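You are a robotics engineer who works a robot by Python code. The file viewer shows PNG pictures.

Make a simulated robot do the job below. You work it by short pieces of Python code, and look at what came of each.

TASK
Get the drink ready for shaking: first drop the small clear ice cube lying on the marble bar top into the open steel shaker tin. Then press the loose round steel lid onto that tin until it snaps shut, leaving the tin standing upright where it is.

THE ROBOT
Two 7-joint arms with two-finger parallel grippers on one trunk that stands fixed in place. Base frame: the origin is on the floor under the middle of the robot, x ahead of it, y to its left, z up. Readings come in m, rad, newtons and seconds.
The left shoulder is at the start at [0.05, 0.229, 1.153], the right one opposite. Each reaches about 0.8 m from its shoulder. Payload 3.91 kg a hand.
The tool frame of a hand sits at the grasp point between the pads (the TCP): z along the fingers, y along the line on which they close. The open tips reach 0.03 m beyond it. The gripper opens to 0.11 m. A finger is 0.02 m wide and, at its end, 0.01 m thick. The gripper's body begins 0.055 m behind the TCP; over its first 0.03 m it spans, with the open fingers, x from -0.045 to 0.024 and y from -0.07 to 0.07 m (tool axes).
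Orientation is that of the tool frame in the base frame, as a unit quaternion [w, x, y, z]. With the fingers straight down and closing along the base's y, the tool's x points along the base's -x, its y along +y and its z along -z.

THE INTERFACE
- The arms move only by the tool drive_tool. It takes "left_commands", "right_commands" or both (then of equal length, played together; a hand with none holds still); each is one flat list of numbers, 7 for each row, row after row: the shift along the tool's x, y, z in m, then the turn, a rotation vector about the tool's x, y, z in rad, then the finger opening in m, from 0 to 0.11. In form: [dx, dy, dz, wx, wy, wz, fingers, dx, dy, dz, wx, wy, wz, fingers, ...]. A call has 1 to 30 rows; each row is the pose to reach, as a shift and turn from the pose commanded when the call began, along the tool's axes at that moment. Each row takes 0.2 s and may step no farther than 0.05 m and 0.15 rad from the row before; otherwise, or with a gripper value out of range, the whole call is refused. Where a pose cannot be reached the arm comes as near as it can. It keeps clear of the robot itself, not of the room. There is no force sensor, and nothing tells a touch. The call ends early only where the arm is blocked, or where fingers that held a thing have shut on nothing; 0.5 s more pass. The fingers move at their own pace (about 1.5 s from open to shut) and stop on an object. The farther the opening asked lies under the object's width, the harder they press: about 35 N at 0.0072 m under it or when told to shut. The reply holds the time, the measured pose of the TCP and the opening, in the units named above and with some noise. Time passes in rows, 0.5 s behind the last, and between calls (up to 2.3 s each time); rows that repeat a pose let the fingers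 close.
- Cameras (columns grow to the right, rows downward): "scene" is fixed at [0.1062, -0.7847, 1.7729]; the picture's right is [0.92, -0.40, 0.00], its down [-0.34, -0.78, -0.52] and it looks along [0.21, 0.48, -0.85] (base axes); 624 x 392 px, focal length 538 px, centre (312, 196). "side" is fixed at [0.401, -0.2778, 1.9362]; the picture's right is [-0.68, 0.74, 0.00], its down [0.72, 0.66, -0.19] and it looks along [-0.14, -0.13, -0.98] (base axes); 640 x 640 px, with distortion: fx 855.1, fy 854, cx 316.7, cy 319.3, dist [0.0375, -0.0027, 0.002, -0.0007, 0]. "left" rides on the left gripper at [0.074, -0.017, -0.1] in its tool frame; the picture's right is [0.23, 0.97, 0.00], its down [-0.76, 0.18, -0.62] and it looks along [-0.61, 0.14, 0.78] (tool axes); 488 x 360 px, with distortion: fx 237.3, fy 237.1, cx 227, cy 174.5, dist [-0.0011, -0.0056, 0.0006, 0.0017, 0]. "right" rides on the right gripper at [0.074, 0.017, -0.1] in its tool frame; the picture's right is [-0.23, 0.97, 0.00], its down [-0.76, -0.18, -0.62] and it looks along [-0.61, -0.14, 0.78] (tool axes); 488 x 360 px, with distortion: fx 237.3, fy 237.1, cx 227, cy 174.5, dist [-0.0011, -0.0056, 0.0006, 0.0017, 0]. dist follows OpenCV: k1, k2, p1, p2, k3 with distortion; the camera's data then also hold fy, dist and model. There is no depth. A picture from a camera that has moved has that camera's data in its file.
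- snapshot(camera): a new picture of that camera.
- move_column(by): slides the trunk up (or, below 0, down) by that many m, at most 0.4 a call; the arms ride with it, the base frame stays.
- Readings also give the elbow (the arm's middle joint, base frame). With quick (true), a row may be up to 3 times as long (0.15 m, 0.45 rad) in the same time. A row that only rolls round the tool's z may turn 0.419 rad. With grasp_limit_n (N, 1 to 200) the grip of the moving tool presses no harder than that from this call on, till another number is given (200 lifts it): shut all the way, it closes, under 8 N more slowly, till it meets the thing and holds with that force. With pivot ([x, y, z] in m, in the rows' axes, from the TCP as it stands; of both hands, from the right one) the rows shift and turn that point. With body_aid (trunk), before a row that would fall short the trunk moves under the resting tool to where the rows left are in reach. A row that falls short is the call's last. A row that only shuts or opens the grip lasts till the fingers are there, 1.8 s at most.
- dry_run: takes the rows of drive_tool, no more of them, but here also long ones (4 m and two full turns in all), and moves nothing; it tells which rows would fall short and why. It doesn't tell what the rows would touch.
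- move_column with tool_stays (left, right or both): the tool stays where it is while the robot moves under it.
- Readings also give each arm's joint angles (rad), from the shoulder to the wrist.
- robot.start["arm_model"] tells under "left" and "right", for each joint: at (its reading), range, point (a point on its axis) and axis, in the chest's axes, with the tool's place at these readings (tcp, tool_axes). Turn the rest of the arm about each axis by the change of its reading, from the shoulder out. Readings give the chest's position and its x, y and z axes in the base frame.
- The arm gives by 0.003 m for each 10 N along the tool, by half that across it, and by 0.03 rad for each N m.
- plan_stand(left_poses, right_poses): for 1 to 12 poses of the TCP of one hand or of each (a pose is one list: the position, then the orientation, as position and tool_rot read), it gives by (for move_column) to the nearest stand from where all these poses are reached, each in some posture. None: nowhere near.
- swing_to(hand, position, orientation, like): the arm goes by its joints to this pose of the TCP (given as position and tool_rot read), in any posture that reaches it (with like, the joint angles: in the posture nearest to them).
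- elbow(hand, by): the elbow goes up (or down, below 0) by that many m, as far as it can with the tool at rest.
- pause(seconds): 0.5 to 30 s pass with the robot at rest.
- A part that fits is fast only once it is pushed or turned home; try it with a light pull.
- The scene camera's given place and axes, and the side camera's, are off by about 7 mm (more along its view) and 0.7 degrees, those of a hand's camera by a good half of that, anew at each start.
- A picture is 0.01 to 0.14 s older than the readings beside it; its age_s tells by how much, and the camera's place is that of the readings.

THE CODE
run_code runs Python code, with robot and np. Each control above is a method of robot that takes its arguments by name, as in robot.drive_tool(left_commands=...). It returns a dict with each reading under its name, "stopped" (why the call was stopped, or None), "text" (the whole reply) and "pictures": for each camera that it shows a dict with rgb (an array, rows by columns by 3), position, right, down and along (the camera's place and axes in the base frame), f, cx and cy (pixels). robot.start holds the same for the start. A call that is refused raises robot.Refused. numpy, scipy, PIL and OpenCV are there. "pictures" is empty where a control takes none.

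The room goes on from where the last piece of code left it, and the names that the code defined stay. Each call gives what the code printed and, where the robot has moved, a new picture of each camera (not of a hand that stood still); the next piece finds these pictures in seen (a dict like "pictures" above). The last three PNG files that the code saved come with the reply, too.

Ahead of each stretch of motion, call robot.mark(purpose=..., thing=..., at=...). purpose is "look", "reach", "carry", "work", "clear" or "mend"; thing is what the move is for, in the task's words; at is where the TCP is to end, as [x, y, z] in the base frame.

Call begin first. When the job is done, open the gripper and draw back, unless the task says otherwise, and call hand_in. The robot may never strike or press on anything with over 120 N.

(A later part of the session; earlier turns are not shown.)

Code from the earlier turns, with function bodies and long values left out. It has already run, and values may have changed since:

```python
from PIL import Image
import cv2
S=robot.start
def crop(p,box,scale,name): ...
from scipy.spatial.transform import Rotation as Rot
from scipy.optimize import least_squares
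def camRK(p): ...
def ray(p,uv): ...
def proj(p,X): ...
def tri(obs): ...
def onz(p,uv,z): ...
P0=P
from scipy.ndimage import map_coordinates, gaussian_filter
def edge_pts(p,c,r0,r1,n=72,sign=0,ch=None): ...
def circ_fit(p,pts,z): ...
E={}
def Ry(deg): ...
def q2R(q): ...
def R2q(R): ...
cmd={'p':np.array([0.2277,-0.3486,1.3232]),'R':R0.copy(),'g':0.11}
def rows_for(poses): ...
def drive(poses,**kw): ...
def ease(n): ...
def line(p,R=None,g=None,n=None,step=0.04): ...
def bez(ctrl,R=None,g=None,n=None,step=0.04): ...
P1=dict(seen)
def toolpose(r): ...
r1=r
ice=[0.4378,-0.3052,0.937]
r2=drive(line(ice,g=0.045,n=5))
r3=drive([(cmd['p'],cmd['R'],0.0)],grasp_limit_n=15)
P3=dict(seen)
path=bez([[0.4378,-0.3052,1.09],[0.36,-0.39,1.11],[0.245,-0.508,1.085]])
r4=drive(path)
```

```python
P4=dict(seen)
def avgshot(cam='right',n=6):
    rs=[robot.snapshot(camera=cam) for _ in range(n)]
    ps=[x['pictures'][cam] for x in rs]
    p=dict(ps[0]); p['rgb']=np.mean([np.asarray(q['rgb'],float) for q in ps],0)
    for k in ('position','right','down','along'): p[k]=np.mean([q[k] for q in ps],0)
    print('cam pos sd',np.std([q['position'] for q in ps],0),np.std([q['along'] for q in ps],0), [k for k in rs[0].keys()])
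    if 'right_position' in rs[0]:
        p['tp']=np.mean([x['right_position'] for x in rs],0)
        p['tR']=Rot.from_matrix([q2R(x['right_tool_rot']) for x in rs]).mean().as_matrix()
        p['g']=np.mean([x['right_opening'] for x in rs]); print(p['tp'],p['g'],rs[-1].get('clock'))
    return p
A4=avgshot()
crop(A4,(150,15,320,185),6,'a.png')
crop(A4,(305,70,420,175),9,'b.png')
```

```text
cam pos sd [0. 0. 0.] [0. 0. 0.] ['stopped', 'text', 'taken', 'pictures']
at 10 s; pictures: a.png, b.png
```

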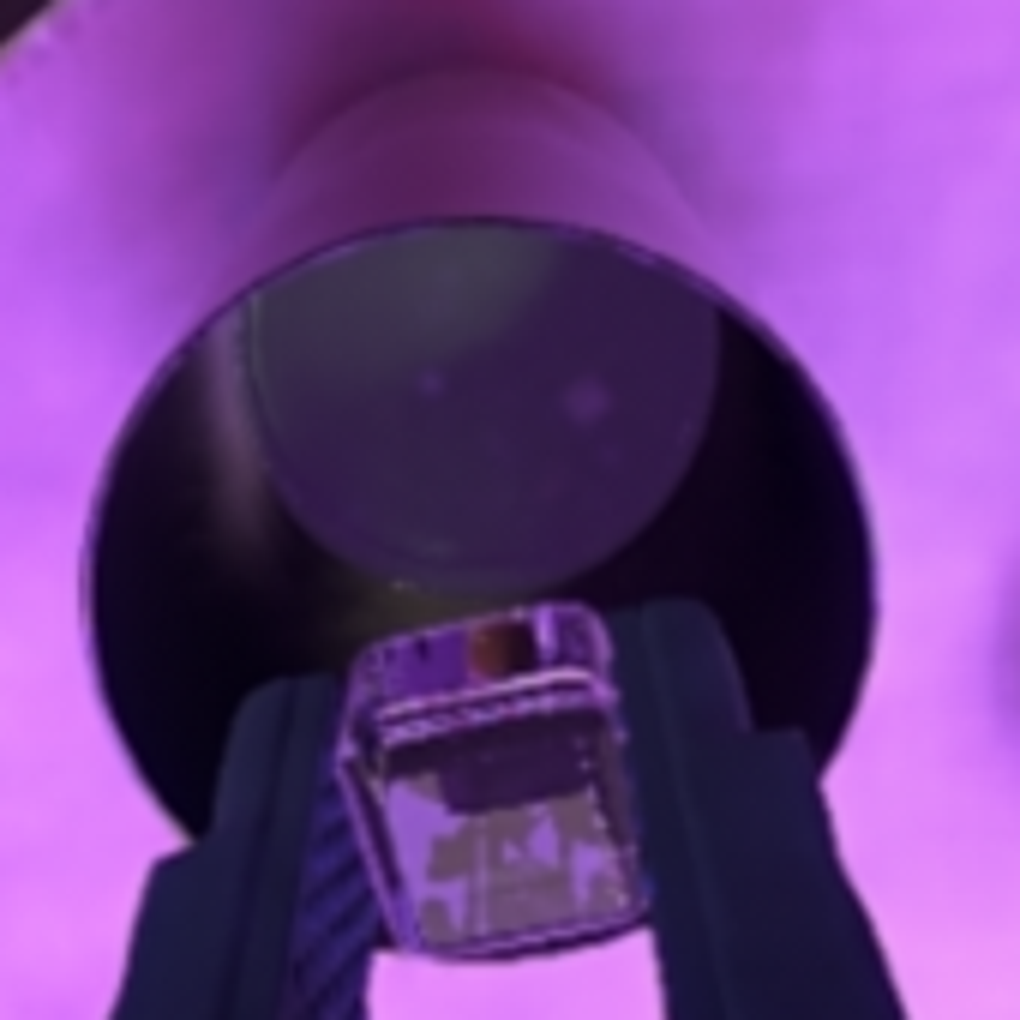

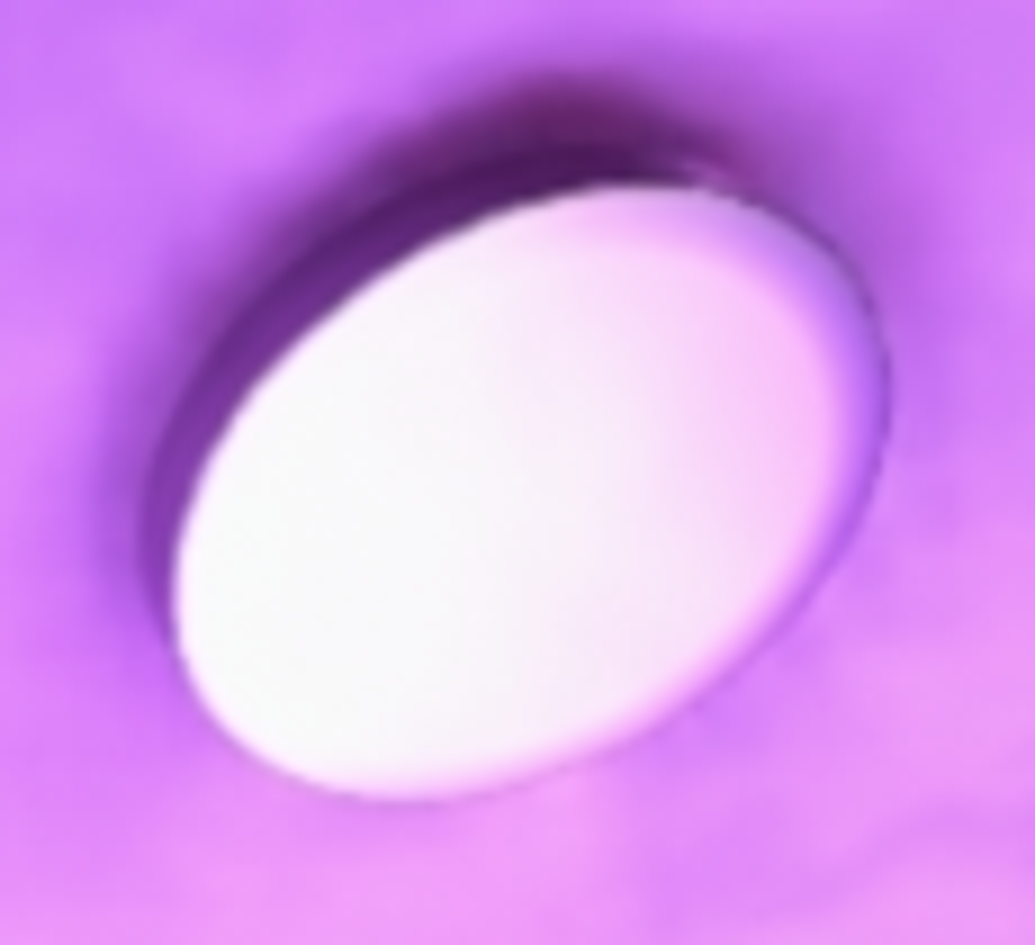

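```python
def model_edges(p,C,rad,angs,w=5,sign=1,ch=None):
    im=np.asarray(p['rgb']).astype(float)
    g=im.mean(2) if ch is None else im[...,ch]
    g=gaussian_filter(g,0.5); out=[]
    for a in np.radians(angs):
        f=lambda a,r:proj(p,np.array(C)+r*np.array([np.cos(a),np.sin(a),0]))[0]
        u=f(a,rad);t=f(a+.01,rad)-u;t/=np.linalg.norm(t);n=np.array([t[1],-t[0]])
        if n@(f(a,rad+.001)-u)<0:n=-n
        s=np.arange(-w,w,.05)
        v=map_coordinates(g,[u[1]+s*n[1],u[0]+s*n[0]],order=3,mode='nearest')
        d=np.gradient(v)*sign;i=np.argmax(d)
        out.append((*(u+s[i]*n),d[i]/.05,abs(s[i])<w-.2))
    o=np.array(out);return o[o[:,3]>0][:,:3]
def show(p,box,sc,name,sets):
    im=np.array(Image.fromarray(np.asarray(p['rgb']).astype(np.uint8)).crop(box).resize(((box[2]-box[0])*sc,(box[3]-box[1])*sc),Image.BICUBIC))
    for pts,col in sets:
        for u in pts: cv2.circle(im,(int(round((u[0]+.5-box[0])*sc)),int(round((u[1]+.5-box[1])*sc))),2,col,-1)
    Image.fromarray(im).save(name)
man=np.array([150,15])+np.array([(80,590),(470,213),(880,590),(830,770),(190,840),(470,965),(200,320),(760,320)])/6-.5
print(circ_fit(A4,man,1.025))
c=circ_fit(A4,man,1.025)[0]
e=model_edges(A4,[c[0],c[1],1.025],c[2],np.arange(0,360,3),w=3,ch=2)
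keep=(e[:,2]>15)&((e[:,1]<140)|((e[:,1]>173)&(e[:,0]>222)&(e[:,0]<235))|((e[:,0]<180)&(e[:,1]<152)))
tin4=e[keep][:,:2]
for z in (1.02,1.025,1.03,1.035): print(z,circ_fit(A4,tin4,z),circ_fit(P0['right'],E['tin','right'],z)[0])
show(A4,(150,15,320,185),6,'a.png',[(tin4,(0,255,0))])
man=np.array([305,70])+np.array([(172,600),(250,390),(450,232),(630,185),(810,235),(888,390),(800,615),(620,752),(410,802),(240,748)])/9-.5
lid4=man
for z in (0.905,.91,.915,.92): print(z,circ_fit(A4,man,z),circ_fit(P0['right'],E['lid','right'],z)[0])
lidb4=np.array([305,70])+np.array([(140,530),(175,400),(290,255),(420,178),(570,143)])/9-.5
c=circ_fit(A4,man,.915)[0]
for z in (.895,.9,.905): print(z,[round(np.linalg.norm(onz(A4,u,z)[:2]-c[:2]),4) for u in lidb4])
print(A4['position'],P4['right']['position'])
```

```text
(array([ 0.2477, -0.5124,  0.0487]), np.float64(0.0002456327357371023))
1.02 (array([ 0.2483, -0.5142,  0.0495]), np.float64(0.0003183512510472608)) [ 0.2474 -0.5106  0.0464]
1.025 (array([ 0.2477, -0.5118,  0.048 ]), np.float64(0.00030726248418712354)) [ 0.2463 -0.5084  0.0458]
1.03 (array([ 0.2471, -0.5094,  0.0465]), np.float64(0.000296228468845576)) [ 0.2451 -0.5062  0.0452]
1.035 (array([ 0.2465, -0.507 ,  0.045 ]), np.float64(0.00028790073561701934)) [ 0.2439 -0.504   0.0446]
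0.905 (array([ 0.433 , -0.5413,  0.0493]), np.float64(0.00027505189841403946)) [ 0.4277 -0.5368  0.0477]
0.91 (array([ 0.4294, -0.5394,  0.0484]), np.float64(0.000270789922842591)) [ 0.4251 -0.5349  0.0473]
0.915 (array([ 0.4257, -0.5375,  0.0475]), np.float64(0.0002664992088596378)) [ 0.4224 -0.5329  0.0468]
0.92 (array([ 0.4221, -0.5356,  0.0466]), np.float64(0.00026218006793943954)) [ 0.4198 -0.5309  0.0463]
0.895 [np.float64(0.0457), np.float64(0.0453), np.float64(0.0459), np.float64(0.0458), np.float64(0.0463)]
0.9 [np.float64(0.0473), np.float64(0.048), np.float64(0.0489), np.float64(0.0485), np.float64(0.0481)]
0.905 [np.float64(0.049), np.float64(0.0507), np.float64(0.0519), np.float64(0.0513), np.float64(0.05)]
[ 0.2291 -0.4348  1.1855] [ 0.2291 -0.4348  1.1855]
at 10 s; pictures: a.png
```

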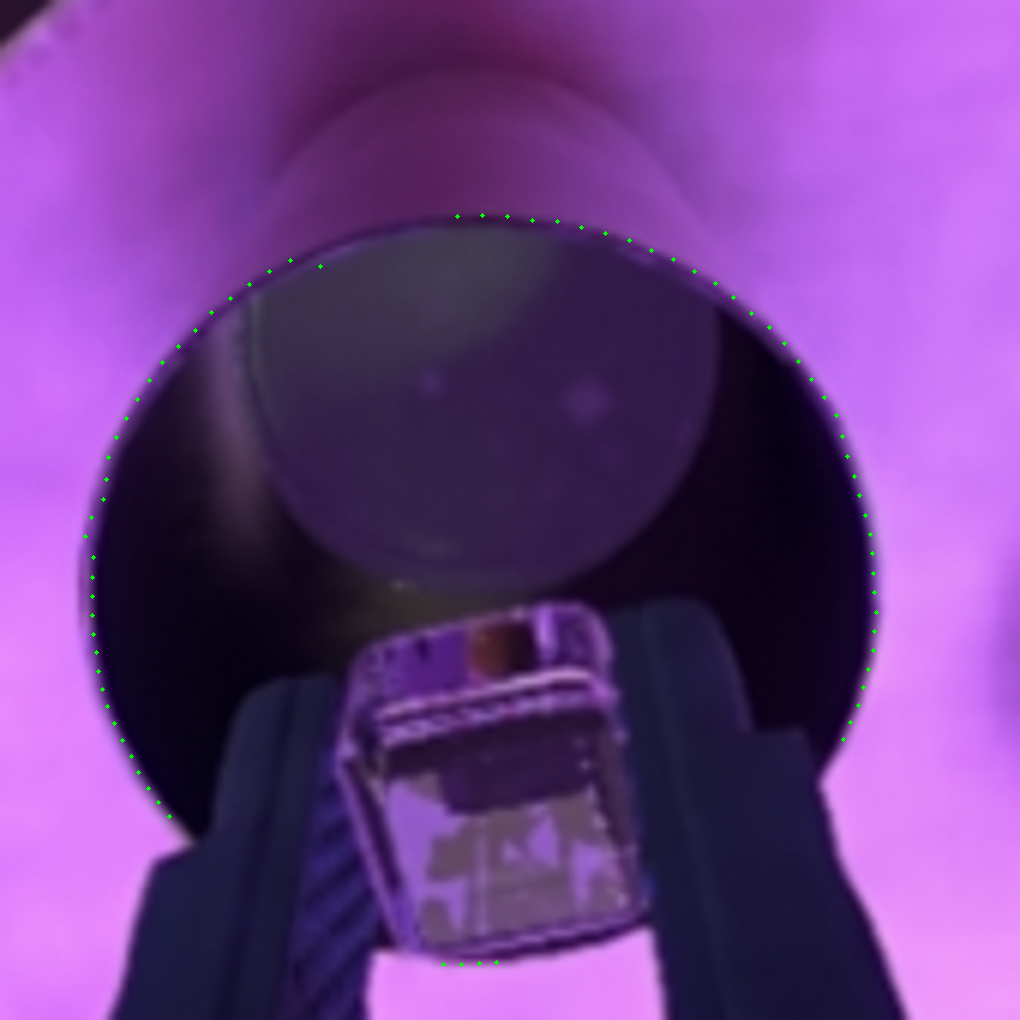

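```python
robot.mark(purpose="carry",thing="ice cube",at=[0.246,-0.507,1.045])
r5=drive(line([0.246,-0.507,1.045],n=4))
A5a=avgshot(n=3)
robot.mark(purpose="clear",thing="ice cube",at=[0.246,-0.507,1.045])
r6=drive([(cmd['p'],cmd['R'],0.041)])
A5=avgshot(n=4)
crop(A5,(120,20,340,230),5,'a.png')
```

```text
stopped None pos [0.2461, -0.5062, 1.045] cmd [ 0.246 -0.507  1.045] roterr [ 0.0023 -0.0038  0.0001] open 0.0261 q [0.794, 2.145, -0.85, 2.056, -1.208, 1.415, -1.974] chest [-0.0008, 0.0001, 1.1541]
cam pos sd [0. 0. 0.] [0. 0. 0.] ['stopped', 'text', 'taken', 'pictures']
stopped None pos [0.2461, -0.5061, 1.0449] cmd [ 0.246 -0.507  1.045] roterr [ 0.0023 -0.0038  0.0001] open 0.0413 q [0.794, 2.145, -0.85, 2.058, -1.208, 1.415, -1.974] chest [-0.0008, 0.0001, 1.1541]
cam pos sd [0. 0. 0.] [0. 0. 0.] ['stopped', 'text', 'taken', 'pictures']
at 12 s; pictures: scene, right, side, a.png
```

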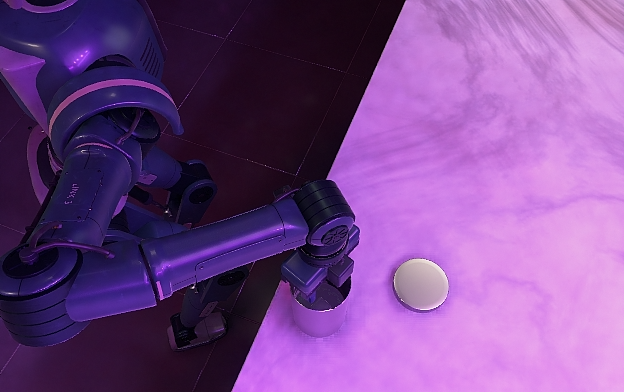

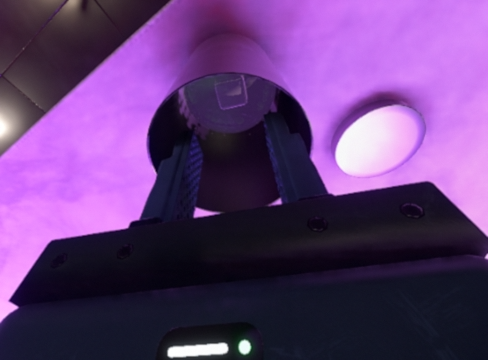

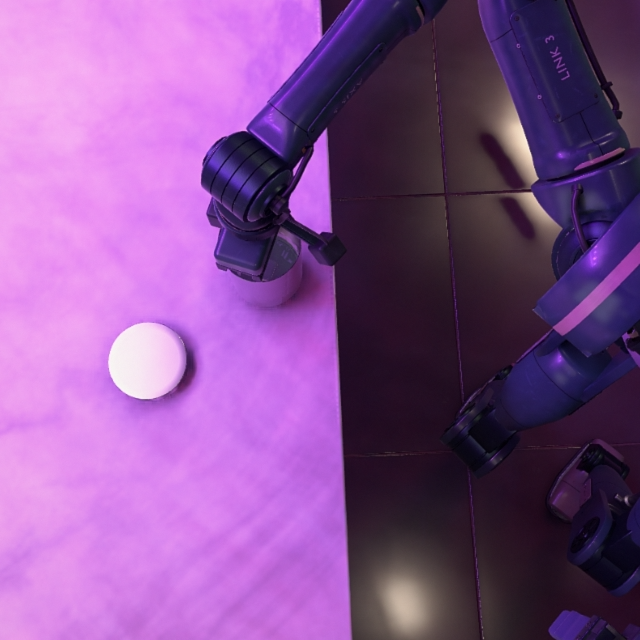

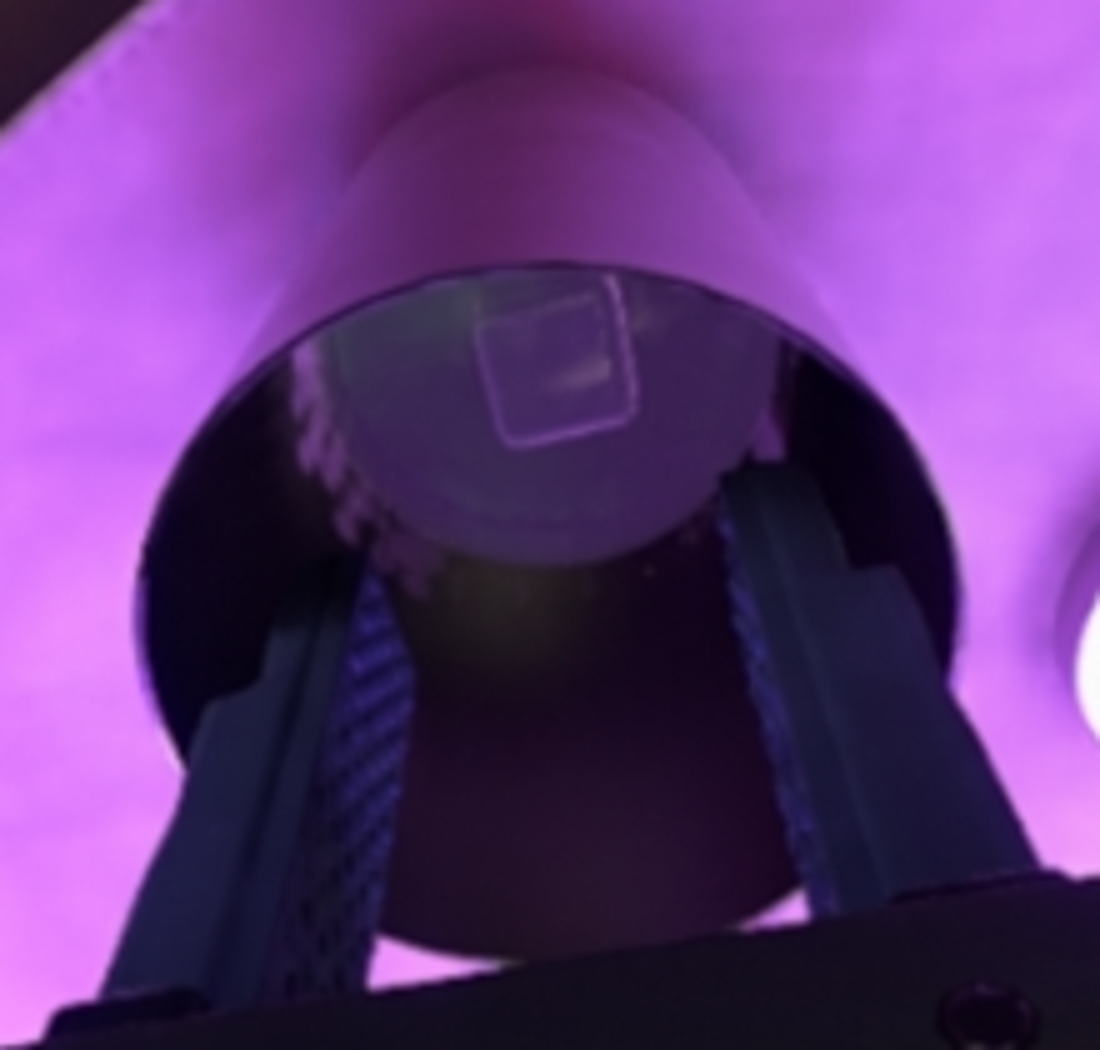

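```python
man=np.array([120,20])+np.array([(135,610),(155,510),(240,385),(400,288),(550,260),(720,290),(870,385),(945,510),(963,600),(952,675),(182,768),(150,710),(385,940),(450,957),(505,963),(750,924),(800,893)])/5-.5
tin5=man
tin4m=np.array([150,15])+np.array([(80,590),(470,213),(880,590),(830,770),(190,840),(470,965),(205,318),(760,322),(115,440),(845,435),(110,720),(320,248),(630,240)])/6-.5
for z in (1.025,1.03,1.033,1.036,1.04): print(z,circ_fit(A5,man,z),circ_fit(A4,tin4m,z))
crop(A5,(320,80,440,190),9,'b.png')
crop(P0['right'],(110,85,380,195),4,'a.png')
```

```text
1.025 (array([ 0.248 , -0.5125,  0.0495]), np.float64(0.00021248259223467791)) (array([ 0.2478, -0.5122,  0.0485]), np.float64(0.0002274837928600698))
1.03 (array([ 0.2473, -0.5092,  0.0474]), np.float64(0.00020330700174162053)) (array([ 0.2472, -0.5098,  0.047 ]), np.float64(0.00022222393154869985))
1.033 (array([ 0.2468, -0.5072,  0.0462]), np.float64(0.0001978001991932432)) (array([ 0.2469, -0.5084,  0.0461]), np.float64(0.0002190319958704709))
1.036 (array([ 0.2463, -0.5052,  0.045 ]), np.float64(0.00019229077495266922)) (array([ 0.2465, -0.5069,  0.0452]), np.float64(0.00021581234679521333))
1.04 (array([ 0.2457, -0.5025,  0.0433]), np.float64(0.00018494516995208599)) (array([ 0.246, -0.505,  0.044]), np.float64(0.00021147500815717896))
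at 12 s; pictures: b.png, a.png
```

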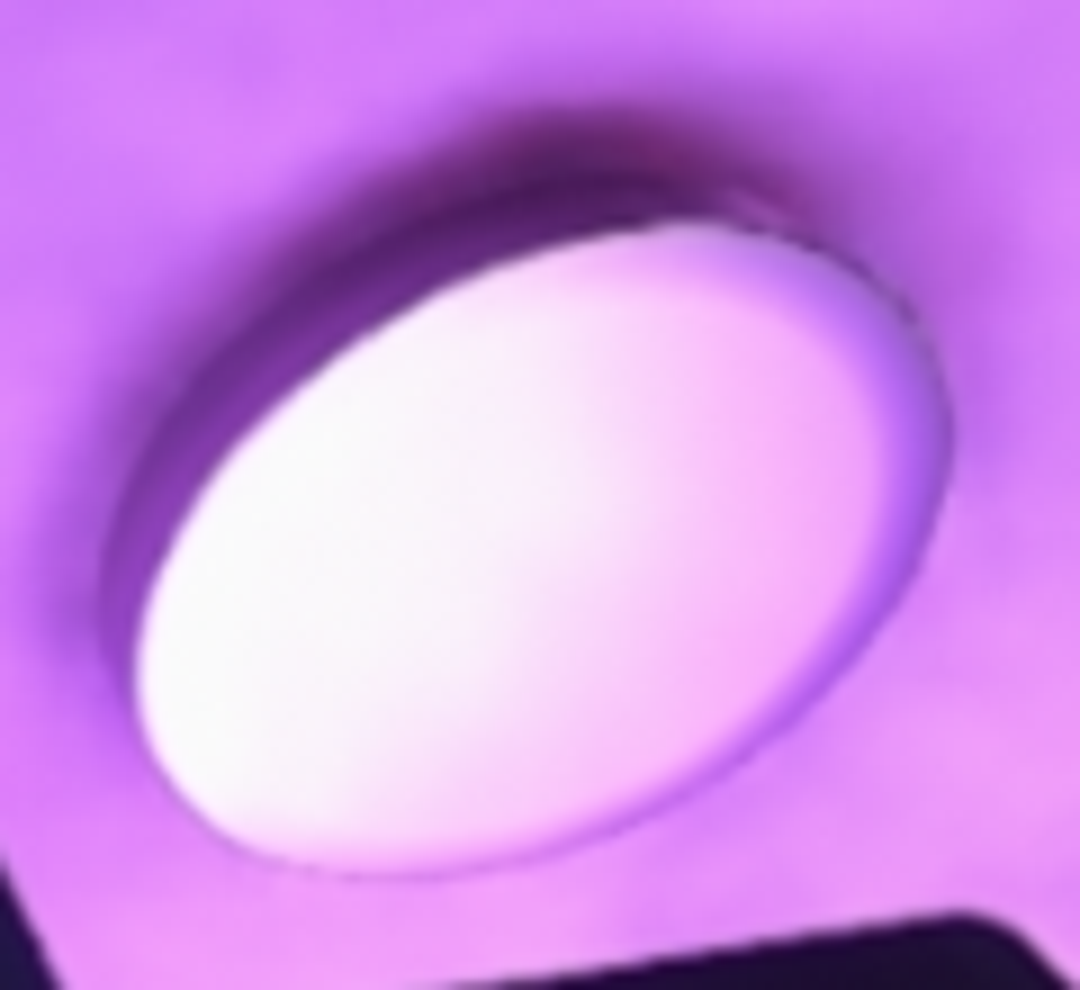

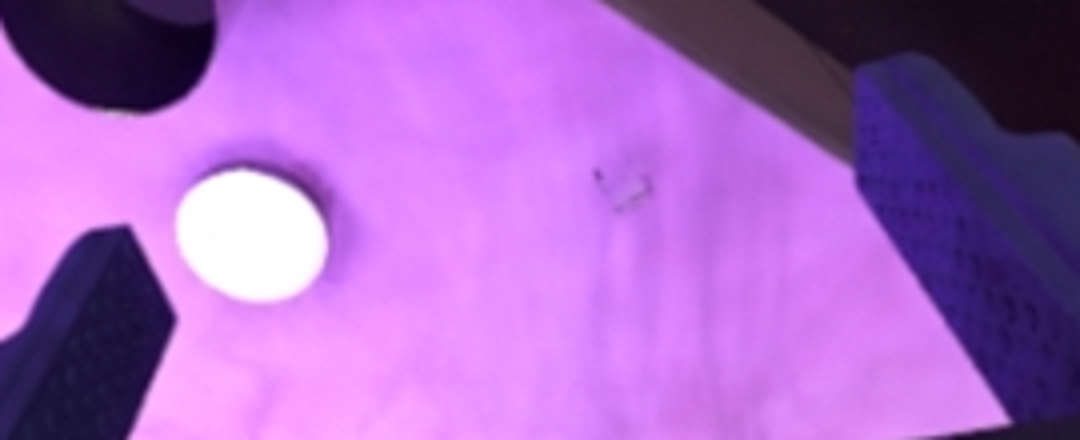

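```python
lid5=np.array([320,80])+np.array([(135,670),(170,545),(240,440),(440,295),(690,220),(850,272),(953,440),(900,610),(750,755),(580,845),(400,880),(240,845),(160,760)])/9-.5
lidb5=np.array([320,80])+np.array([(100,590),(135,465),(260,310),(420,210),(590,172)])/9-.5
for z in (.91,.915,.92): print(z,circ_fit(A5,lid5,z),circ_fit(A4,lid4,z))
for p,rr in [(P0['right'],S),(P1['right'],r1),(P3['right'],r3),(A4,r4),(A5a,r5),(A5,r6)]:
    pt,Rt=toolpose(rr);print(p['position'],Rt.T@(p['position']-pt),Rt.T@p['along'],Rt.T@p['right'],p['along'])
path=bez([[0.246,-0.507,1.14],[0.30,-0.515,1.12],[0.424,-0.537,1.11],[0.424,-0.537,0.98]],n=13)
g=0.041;pp=[]
for p,R,_ in path:
    if p[2]>1.088 or g>0.041: g=min(0.11,g+0.014)
    pp.append((p,R,g)); print(p,g,np.linalg.norm(p[:2]-[0.246,-0.508]))
```

```text
0.91 (array([ 0.4299, -0.5374,  0.0483]), np.float64(0.00019446109601330835)) (array([ 0.4294, -0.5394,  0.0484]), np.float64(0.000270789922842591))
0.915 (array([ 0.4256, -0.5352,  0.0472]), np.float64(0.00019260102089754122)) (array([ 0.4257, -0.5375,  0.0475]), np.float64(0.0002664992088596378))
0.92 (array([ 0.4214, -0.5329,  0.0462]), np.float64(0.000190672638144658)) (array([ 0.4221, -0.5356,  0.0466]), np.float64(0.00026218006793943954))
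[ 0.1527 -0.3311  1.4237] [ 0.075   0.0177 -0.1003] [-0.6066 -0.1411  0.7823] [-0.2287  0.9735 -0.0018] [ 0.6066 -0.1411 -0.7823]
[ 0.4189 -0.2302  1.0904] [ 0.0732  0.0161 -0.1007] [-0.6085 -0.1446  0.7803] [-0.2292  0.9733  0.0015] [ 0.1292 -0.6108 -0.7812]
[ 0.4205 -0.2313  1.0376] [ 0.0735  0.0167 -0.0998] [-0.6064 -0.1421  0.7824] [-0.2279  0.9736  0.0002] [ 0.1297 -0.6092 -0.7824]
[ 0.2291 -0.4348  1.1855] [ 0.0749  0.0172 -0.1003] [-0.6088 -0.1433  0.7803] [-0.2277  0.9737  0.0012] [ 0.1305 -0.6105 -0.7812]
[ 0.2297 -0.4327  1.145 ] [ 0.0736  0.0167 -0.0999] [-0.6064 -0.1444  0.782 ] [-0.2291  0.9734  0.002 ] [ 0.1285 -0.6088 -0.7829]
[ 0.2297 -0.4327  1.1449] [ 0.0735  0.0166 -0.0999] [-0.6064 -0.1444  0.7819] [-0.2291  0.9734  0.0019] [ 0.1285 -0.6088 -0.7828]
[ 0.246  -0.507   1.0494] 0.041 0.0009942447786281097
[ 0.2468 -0.5071  1.0623] 0.041 0.0011968035614012239
[ 0.2511 -0.5078  1.0825] 0.041 0.005099735292093037
[ 0.2669 -0.5103  1.104 ] 0.055 0.021049282696726037
[ 0.2973 -0.5153  1.1121] 0.069 0.05183444605295707
[ 0.3317 -0.521   1.1064] 0.083 0.08664876394109748
[ 0.3644 -0.5266  1.0914] 0.097 0.11981751192001572
[ 0.3915 -0.5313  1.0693] 0.11 0.1473541646006792
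[ 0.4099 -0.5345  1.0431] 0.11 0.16606017807225035
[ 0.4195 -0.5362  1.0177] 0.11 0.17579513166319655
[ 0.4231 -0.5368  0.9973] 0.11 0.17945870650830856
[ 0.4239 -0.537   0.9844] 0.11 0.18029093489144332
[ 0.424 -0.537  0.98 ] 0.11 0.18034688796871434
at 12 s; pictures: none, as the robot has not moved
```

```python
robot.mark(purpose="reach",thing="round steel lid",at=[0.424,-0.536,0.935])
pp=[(p+np.array([0,0.001,0])*i/12,R,g) for i,(p,R,g) in enumerate(pp)]
r7=drive(pp)
A7=avgshot(n=4)
crop(A7,(120,20,350,220),5,'a.png')
```

```text
stopped None pos [0.424, -0.5376, 0.9807] cmd [ 0.424 -0.536  0.98 ] roterr [ 0.0021  0.0034 -0.0016] open 0.1099 q [-0.572, 1.99, 0.236, 1.435, -1.152, 1.271, -2.039] chest [0.0007, 0.0001, 1.1527]
cam pos sd [0. 0. 0.] [0. 0. 0.] ['stopped', 'text', 'taken', 'pictures']
at 15 s; pictures: scene, right, side, a.png
```

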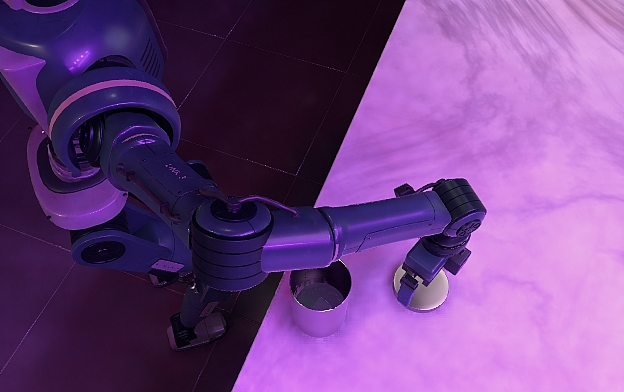

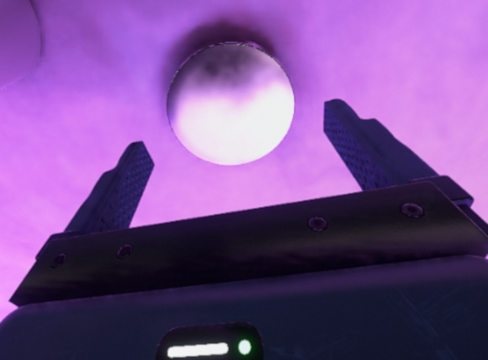

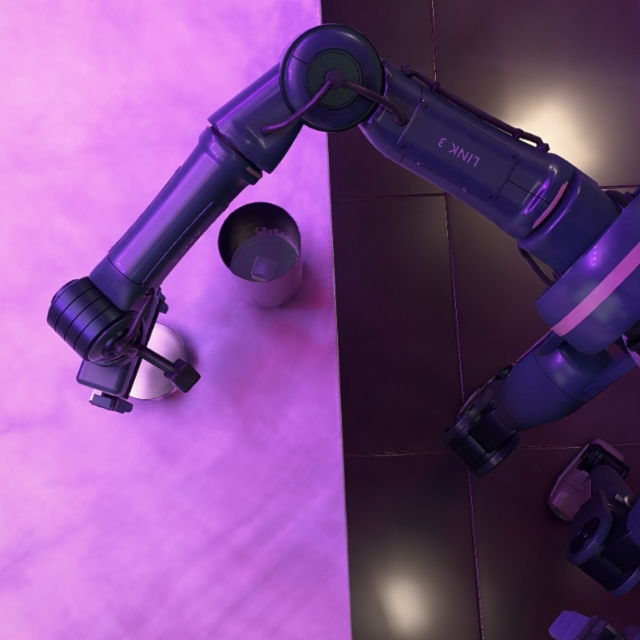

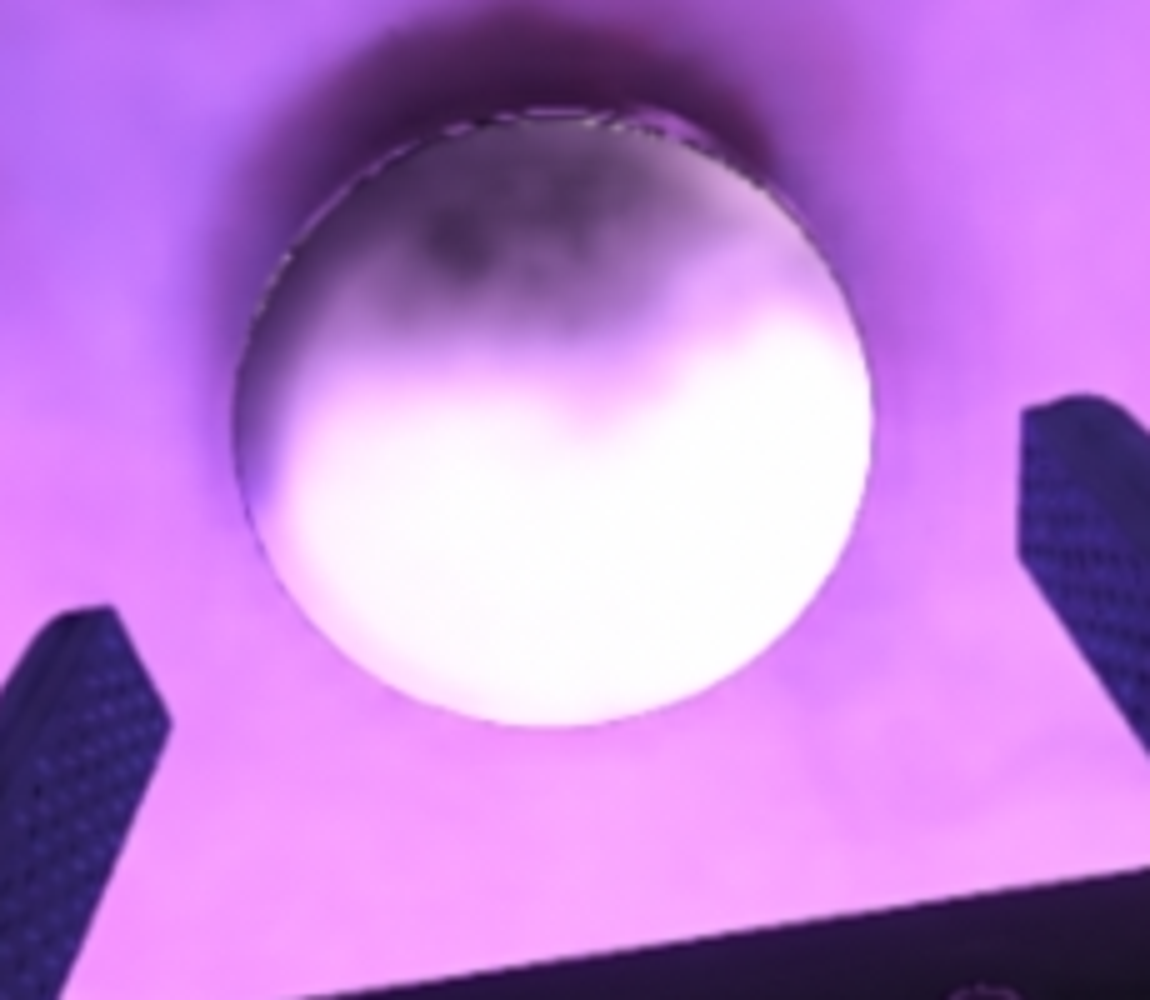

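```python
lid7=np.array([120,20])+np.array([(232,425),(250,322),(300,235),(380,160),(470,120),(560,108),(760,182),(830,270),(873,420),(850,545),(780,645),(670,710),(555,728),(430,708),(320,638),(255,535)])/5-.5
for z in (.91,.915,.92): print(z,circ_fit(A7,lid7,z))
f5=lambda u:np.array([120,20])+np.array(u)/5-.5
fing=[((1,-.055),f5((112,604))),((-1,-.055),f5((173,722))),((1,.055),f5((1021,410))),((-1,.055),f5((1018,552))),
((1,-.0305),(177.75,132.5)),((-1,-.0305),(188,157)),((1,.0305),(280.5,110.25)),((1,-.013),(205,126.8)),((1,.013),(250.5,116.8))]
HV={'0':(P0['right'],S),'1':(P1['right'],r1),'3':(P3['right'],r3),'4':(A4,r4),'5':(A5,r6),'7':(A7,r7)}
ts=[];Rs=[]
for p,rr in HV.values():
    pt,Rt=toolpose(rr);ts.append(Rt.T@(p['position']-pt));Rs.append(camRK(p)[0]@Rt)
tc0=np.mean(ts,0);Rc0=Rot.from_matrix(Rs).mean().as_matrix();print(tc0,Rc0,ts[-1],Rs[-1])
camT=dict(A7);camT.update(position=tc0,right=Rc0[0],down=Rc0[1],along=Rc0[2])
def adj(p,d):
    R=camRK(p)[0];q=dict(p);q['position']=p['position']+R.T@d[:3]
    R=Rot.from_rotvec(d[3:]).as_matrix()@R;q.update(right=R[0],down=R[1],along=R[2]);return q
def onzs(p,uvs,z):
    R,K,d=camRK(p);n=cv2.undistortPoints(np.array(uvs,float)[:,None],K,d)[:,0]
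    v=np.c_[n,np.ones(len(n))]@R;o=p['position'];t=(z-o[2])/v[:,2];return o+v*t[:,None],t/p['f']
def edge_line(p,a,b,n=12):
    g=gaussian_filter(np.asarray(p['rgb'],float)[...,2],.6);a=np.array(a,float);b=np.array(b,float)
    t=(b-a)/np.linalg.norm(b-a);nn=np.array([t[1],-t[0]]);o=[]
    for k in np.linspace(.06,.94,n):
        u=a+k*(b-a);s=np.arange(-5,5,.05);v=map_coordinates(g,[u[1]+s*nn[1],u[0]+s*nn[0]],order=3,mode='nearest');o.append(u+s[np.argmax(abs(np.gradient(v)))]*nn)
    return np.array(o)
ED={'scene':edge_line(P0['scene'],(405,0),(232,390)),'side':edge_line(P0['side'],(321,0),(351,639)),'0':edge_line(P0['right'],(133,0),(320,124)),'left':edge_line(P0['left'],(88,0),(252,206)),
'1':edge_line(P1['right'],(187,0),(0,165)),'4':edge_line(A4,(177,0),(0,158)),'5':edge_line(A5,(172,0),(0,156))}
CI=[('tin','scene',E['tin','scene']),('tin','side',E['tin','side']),('tin','0',E['tin','right']),('tin','4',tin4m),('tin','5',tin5),
('lid','scene',E['lid','scene']),('lid','side',E['lid','side']),('lid','0',E['lid','right']),('lid','4',lid4),('lid','5',lid5),('lid','7',lid7),('lidb','4',lidb4),('lidb','5',lidb5)]
def unpack(x):
    cams={k:adj(P0[k],x[6*i+6:6*i+12]) for i,k in enumerate(['scene','side','left'])}
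    for i,(k,(p,_)) in enumerate(HV.items()): cams[k]=adj(p,x[:6]+x[38+6*i:44+6*i])
    return cams,x[24:28],x[28:32],x[32],x[33:35],x[35:38]
def res(x):
    cams,tin,lid,zt,ln,fg=unpack(x);o=[]
    o+=list(x[:6]/np.array([.003,.003,.004,.005,.005,.005]))
    for i in range(3):o+=list(x[6*i+6:6*i+12]/np.array([.005,.005,.008,.008,.008,.008])*(1.7 if i==2 else 1))
    for i in range(len(HV)):o+=list(x[38+6*i:44+6*i]/np.array([.0006]*3+[.0015]*3))
    for n,c,pts in CI:
        q=tin if n=='tin' else lid
        X,s=onzs(cams[c],pts,zt if n=='lidb' else q[2])
        e=(np.linalg.norm(X[:,:2]-q[:2],axis=1)-q[3])/s
        if c in('scene','side','0'): e=np.clip(e,-2,2); e=e-0.6*e.mean()
        o+=list(e/.5*min(1,np.sqrt(12/len(e))))
    for c,pts in ED.items():
        X,s=onzs(cams[c],pts,zt);o+=list(((X[:,:2]-[.35,-.3])@[np.sin(ln[0]),-np.cos(ln[0])]+ln[1])/np.hypot(s*2,.004))
    ct=adj(camT,x[:6])
    for (sx,y),u in fing:o+=list((proj(ct,[sx*fg[0],y+np.sign(y)*fg[2],fg[1]])[0]-u)/.6)
    o+=[(fg[0]-.01)/.0005,(fg[1]-.03)/.001,fg[2]/.0005]
    return np.array(o)
x0=np.zeros(38+6*len(HV));x0[24:38]=[.246,-.508,1.033,.046,.424,-.536,.916,.047,.9,np.pi/4,.01,.01,.03,0]
sol=least_squares(res,x0,x_scale=.001);x=sol.x;sd=np.sqrt(np.diag(np.linalg.inv(sol.jac.T@sol.jac)))
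print(sol.cost,len(sol.fun));print(x[:24].reshape(4,6));print(x[24:38],'\n',sd[24:38]);print(x[38:].reshape(-1,6))
pt,Rt=toolpose(r7);print('lid in tool',Rt.T@(x[28:31]-pt))
```

```text
0.91 (array([ 0.4268, -0.5384,  0.0489]), np.float64(0.0003009362516495327))
0.915 (array([ 0.4263, -0.5362,  0.0475]), np.float64(0.00029282427948034567))
0.92 (array([ 0.4258, -0.5341,  0.0461]), np.float64(0.0002846883431290234))
[ 0.0739  0.0169 -0.1002] [[-0.2281  0.9736  0.0003]
 [-0.761  -0.1781 -0.6238]
 [-0.6073 -0.1425  0.7816]] [ 0.0734  0.0172 -0.1005] [[-0.226   0.9741 -0.0014]
 [-0.7619 -0.1776 -0.6228]
 [-0.607  -0.1397  0.7824]]
54.71629700797738 676
[[-0.0014  0.0029  0.0012 -0.0043  0.0033  0.0025]
 [ 0.0011 -0.0024 -0.0057 -0.0013 -0.005  -0.0039]
 [-0.0002 -0.0008  0.0022 -0.0044  0.0024 -0.0049]
 [-0.0008  0.0006 -0.      0.0011  0.0014  0.    ]]
[ 0.2453 -0.5091  1.0358  0.0453  0.4236 -0.5381  0.9155  0.0471  0.899
  0.785   0.0088  0.0095  0.0303  0.001 ] 
 [0.0004 0.0006 0.0014 0.0003 0.0006 0.0007 0.0016 0.0002 0.0016 0.0032
 0.0009 0.0002 0.0009 0.0002]
[[-0.0005  0.0005 -0.0002  0.0013  0.001   0.001 ]
 [-0.0001 -0.0001 -0.0001 -0.0001  0.0001 -0.    ]
 [ 0.     -0.      0.     -0.      0.      0.    ]
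 [ 0.0003 -0.0005 -0.0004 -0.0013 -0.0014 -0.    ]
 [ 0.0002  0.0005  0.      0.0005  0.0002 -0.0006]
 [-0.0005 -0.0007  0.0004 -0.0012  0.0008  0.0003]]
lid in tool [-0.0005 -0.0005  0.0652]
at 15 s; pictures: none, as the robot has not moved
```

```python
g_l=[0.4238,-0.5373,0.933]
robot.mark(purpose="reach",thing="round steel lid",at=g_l)
r8=drive(line(g_l,n=5))
A8=avgshot(n=3)
if r8['stopped'] is None:
    r9=drive([(cmd['p'],cmd['R'],0.08)],grasp_limit_n=200)
    A9=avgshot(n=4)
    crop(A8,(110,30,360,230),4,'a.png');crop(A9,(120,30,350,230),5,'b.png')
```

```text
stopped None pos [0.4243, -0.5386, 0.9332] cmd [ 0.4238 -0.5373  0.933 ] roterr [ 0.0021  0.0034 -0.0016] open 0.1099 q [-0.707, 1.986, 0.248, 1.431, -1.152, 1.15, -2.039] chest [0.0007, 0.0001, 1.1527]
cam pos sd [0. 0. 0.] [0. 0. 0.] ['stopped', 'text', 'taken', 'pictures']
stopped None pos [0.4246, -0.5378, 0.9336] cmd [ 0.4238 -0.5373  0.933 ] roterr [ 0.0021  0.0034 -0.0016] open 0.096 q [-0.705, 1.986, 0.25, 1.429, -1.152, 1.152, -2.04] chest [0.0006, 0.0002, 1.1527]
cam pos sd [0. 0. 0.] [0. 0. 0.] ['stopped', 'text', 'taken', 'pictures']
at 17 s; pictures: scene, right, side, a.png, b.png
```

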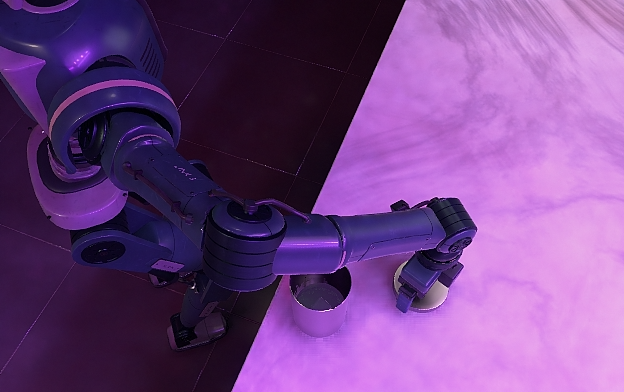

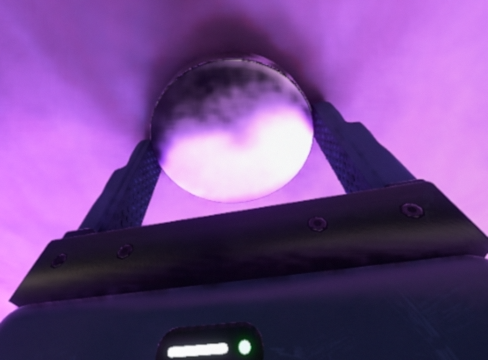

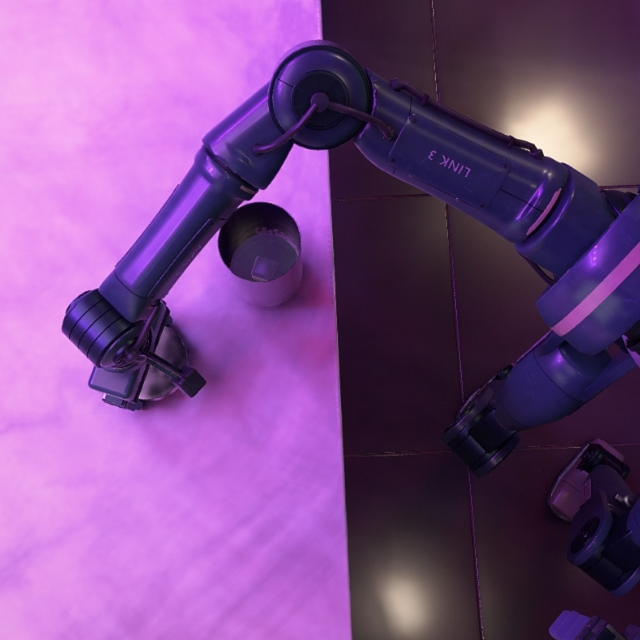

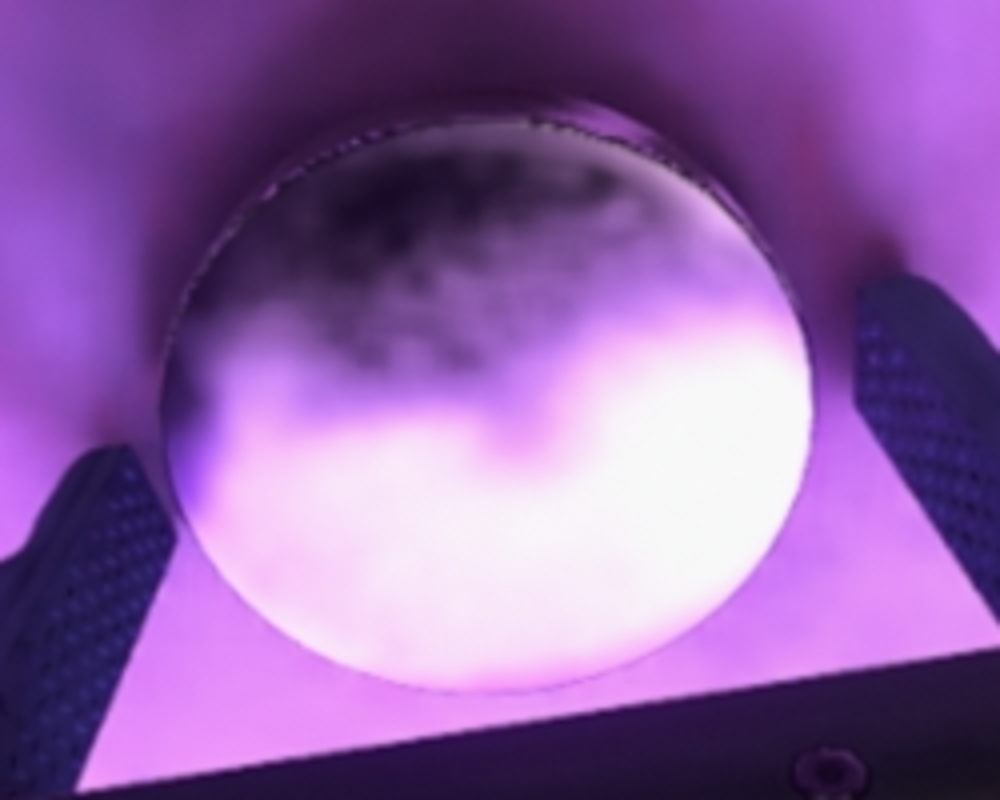

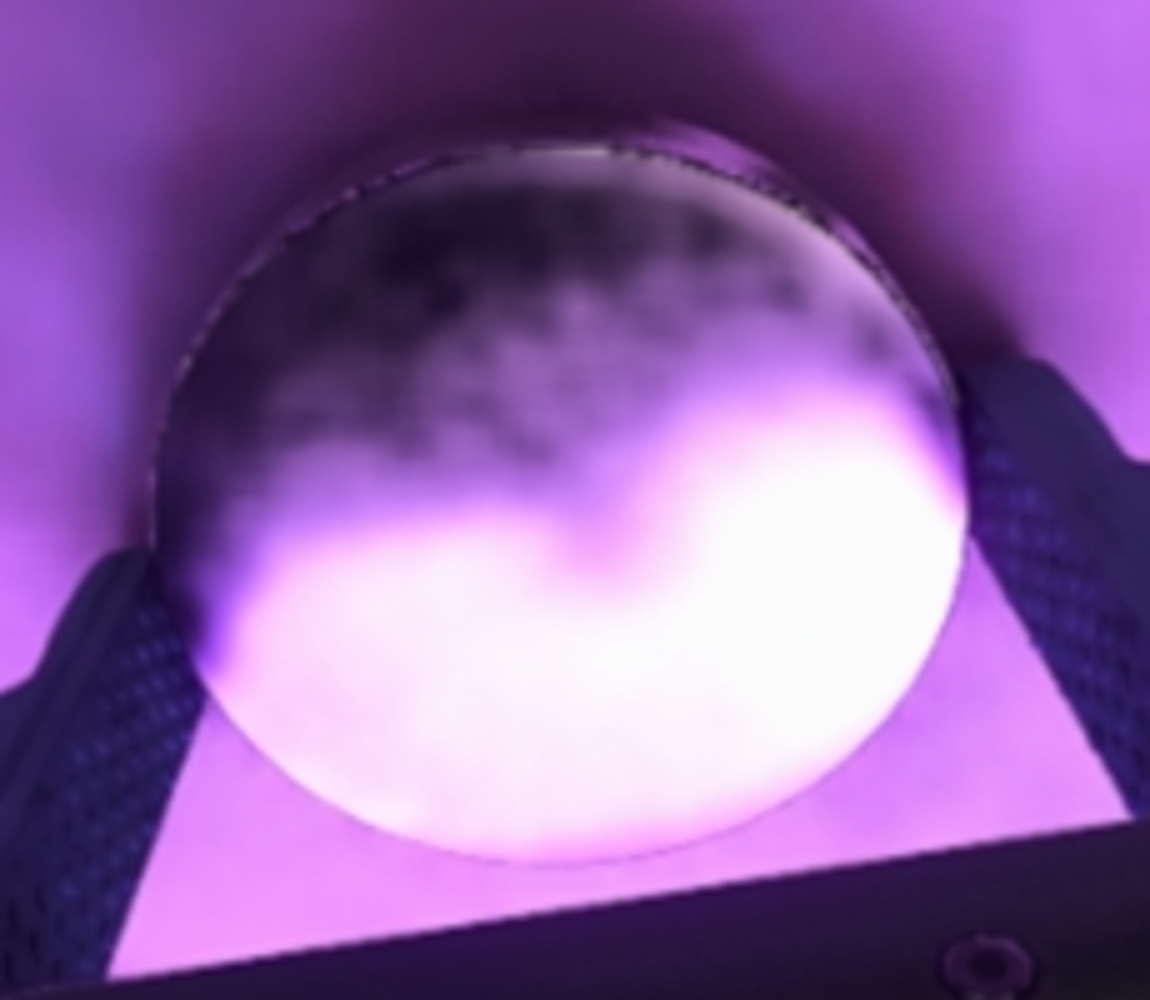

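```python
lid8=np.array([110,30])+np.array([(160,410),(185,300),(272,188),(370,136),(490,117),(600,136),(710,195),(785,290),(815,410),(790,510),(720,605),(610,672),(490,695),(370,674),(260,610),(195,530)])/4-.5
lid9=np.array([120,30])+np.array([(152,500),(183,370),(250,270),(350,192),(450,155),(560,142),(700,165),(820,228),(920,340),(970,510),(940,635),(850,755),(710,840),(560,868),(410,840),(280,765),(205,680)])/5-.5
HV['8']=(A8,r8);CI.append(('lid','8',lid8))
x0=np.r_[x,np.zeros(6)]
sol=least_squares(res,x0,x_scale=.001);x=sol.x;sd=np.sqrt(np.diag(np.linalg.inv(sol.jac.T@sol.jac)))
print(sol.cost);print(x[:6]);print(x[24:38],'\n',sd[24:38]);print(x[38:].reshape(-1,6))
cams,tinE,lidE,zt,_,_=unpack(x)
ct=adj(camT,x[:6])
for z in (.016,.018,.02): print(z,circ_fit(ct,lid8,z),circ_fit(ct,lid9,z))
for k,rr,pts in (('4',r4,tin4m),('5',r6,tin5)):
    pt,Rt=toolpose(rr);zz=pt[2]-tinE[2];c=circ_fit(ct,pts,zz)[0];print(k,c,pt+Rt@np.array([c[0],c[1],zz]))
path=bez([[0.4238,-0.5373,1.10],[0.40,-0.533,1.13],[0.26,-0.511,1.135],[0.2453,-0.509,1.083]],n=15)
for p,R,g in path: print(p,np.linalg.norm(p[:2]-tinE[:2]))
```

```text
60.90292703943709
[-0.0012  0.0031  0.0014 -0.0057  0.0046  0.0033]
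[ 0.2452 -0.5093  1.0354  0.0454  0.4235 -0.5384  0.9144  0.0472  0.8979
  0.7843  0.0089  0.0094  0.0303  0.0009] 
 [0.0004 0.0006 0.0014 0.0003 0.0005 0.0006 0.0014 0.0002 0.0015 0.0032
 0.0009 0.0002 0.0009 0.0002]
[[-0.0004  0.0005 -0.0001  0.0012  0.0005  0.001 ]
 [-0.0001 -0.0001 -0.0001 -0.0001  0.0001 -0.    ]
 [-0.     -0.      0.     -0.     -0.     -0.    ]
 [ 0.0002 -0.0005 -0.0003 -0.0012 -0.0012 -0.0001]
 [-0.      0.0004  0.0001  0.0006  0.0005 -0.0006]
 [-0.0006 -0.001   0.0008 -0.0014  0.0008  0.0003]
 [ 0.0003  0.0004 -0.0006  0.0001  0.0001  0.0002]]
0.016 (array([0.0012, 0.0002, 0.0459]), np.float64(0.00014937493892215256)) (array([0.0014, 0.0004, 0.0459]), np.float64(0.00018857919580404087))
0.018 (array([-0.    , -0.    ,  0.0466]), np.float64(0.00015150634301961188)) (array([0.0002, 0.0001, 0.0467]), np.float64(0.00019132374746425734))
0.02 (array([-0.0012, -0.0003,  0.0474]), np.float64(0.0001536273561438574)) (array([-0.0009, -0.0001,  0.0474]), np.float64(0.00019405695482455076))
4 [-0.0009 -0.0011  0.0454] [ 0.2452 -0.5108  1.0354]
5 [-0.002  -0.0016  0.0455] [ 0.2455 -0.5086  1.0354]
[ 0.4238 -0.5373  0.9366] 0.18080083916791112
[ 0.4237 -0.5373  0.9473] 0.18073128738731378
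[ 0.4234 -0.5372  0.9645] 0.1803940174771029
[ 0.4223 -0.537   0.9876] 0.17932523301869233
[ 0.4196 -0.5366  1.0154] 0.17655642503145574
[ 0.4133 -0.5355  1.0463] 0.1701225494252567
[ 0.3998 -0.5333  1.077 ] 0.15645831460932064
[ 0.376  -0.5295  1.1014] 0.13234613515211616
[ 0.3453 -0.5246  1.1142] 0.10130397301074898
[ 0.3144 -0.5197  1.1173] 0.06999226099165423
[ 0.2871 -0.5154  1.1137] 0.04233944313234959
[ 0.2657 -0.5121  1.1057] 0.020745126533403085
[ 0.2522 -0.51    1.0953] 0.007077879691814109
[ 0.2465 -0.5092  1.0864] 0.0013334134411738452
[ 0.2453 -0.509   1.083 ] 0.0003480109123745359
at 17 s; pictures: none, as the robot has not moved
```

```python
robot.mark(purpose="carry",thing="round steel lid",at=[0.2452,-0.509,1.068])
r10=drive(path)
A10=avgshot(n=4);S10=avgshot('scene',4);D10=avgshot('side',4)
crop(A10,(120,10,350,210),5,'a.png');crop(S10,(265,220,385,350),8,'b.png');crop(D10,(190,170,340,320),7,'c.png')
```

```text
stopped None pos [0.2446, -0.5109, 1.0844] cmd [ 0.2453 -0.509   1.083 ] roterr [ 0.0021  0.0034 -0.0016] open 0.0959 q [0.81, 2.152, -0.744, 2.0, -1.152, 1.546, -1.997] chest [0.0004, 0.0013, 1.1533]
cam pos sd [0. 0. 0.] [0. 0. 0.] ['stopped', 'text', 'taken', 'pictures']
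cam pos sd [0. 0. 0.] [0. 0. 0.] ['stopped', 'text', 'taken', 'pictures']
cam pos sd [0. 0. 0.] [0. 0. 0.] ['stopped', 'text', 'taken', 'pictures']
at 20 s; pictures: scene, right, side, a.png, b.png, c.png
```

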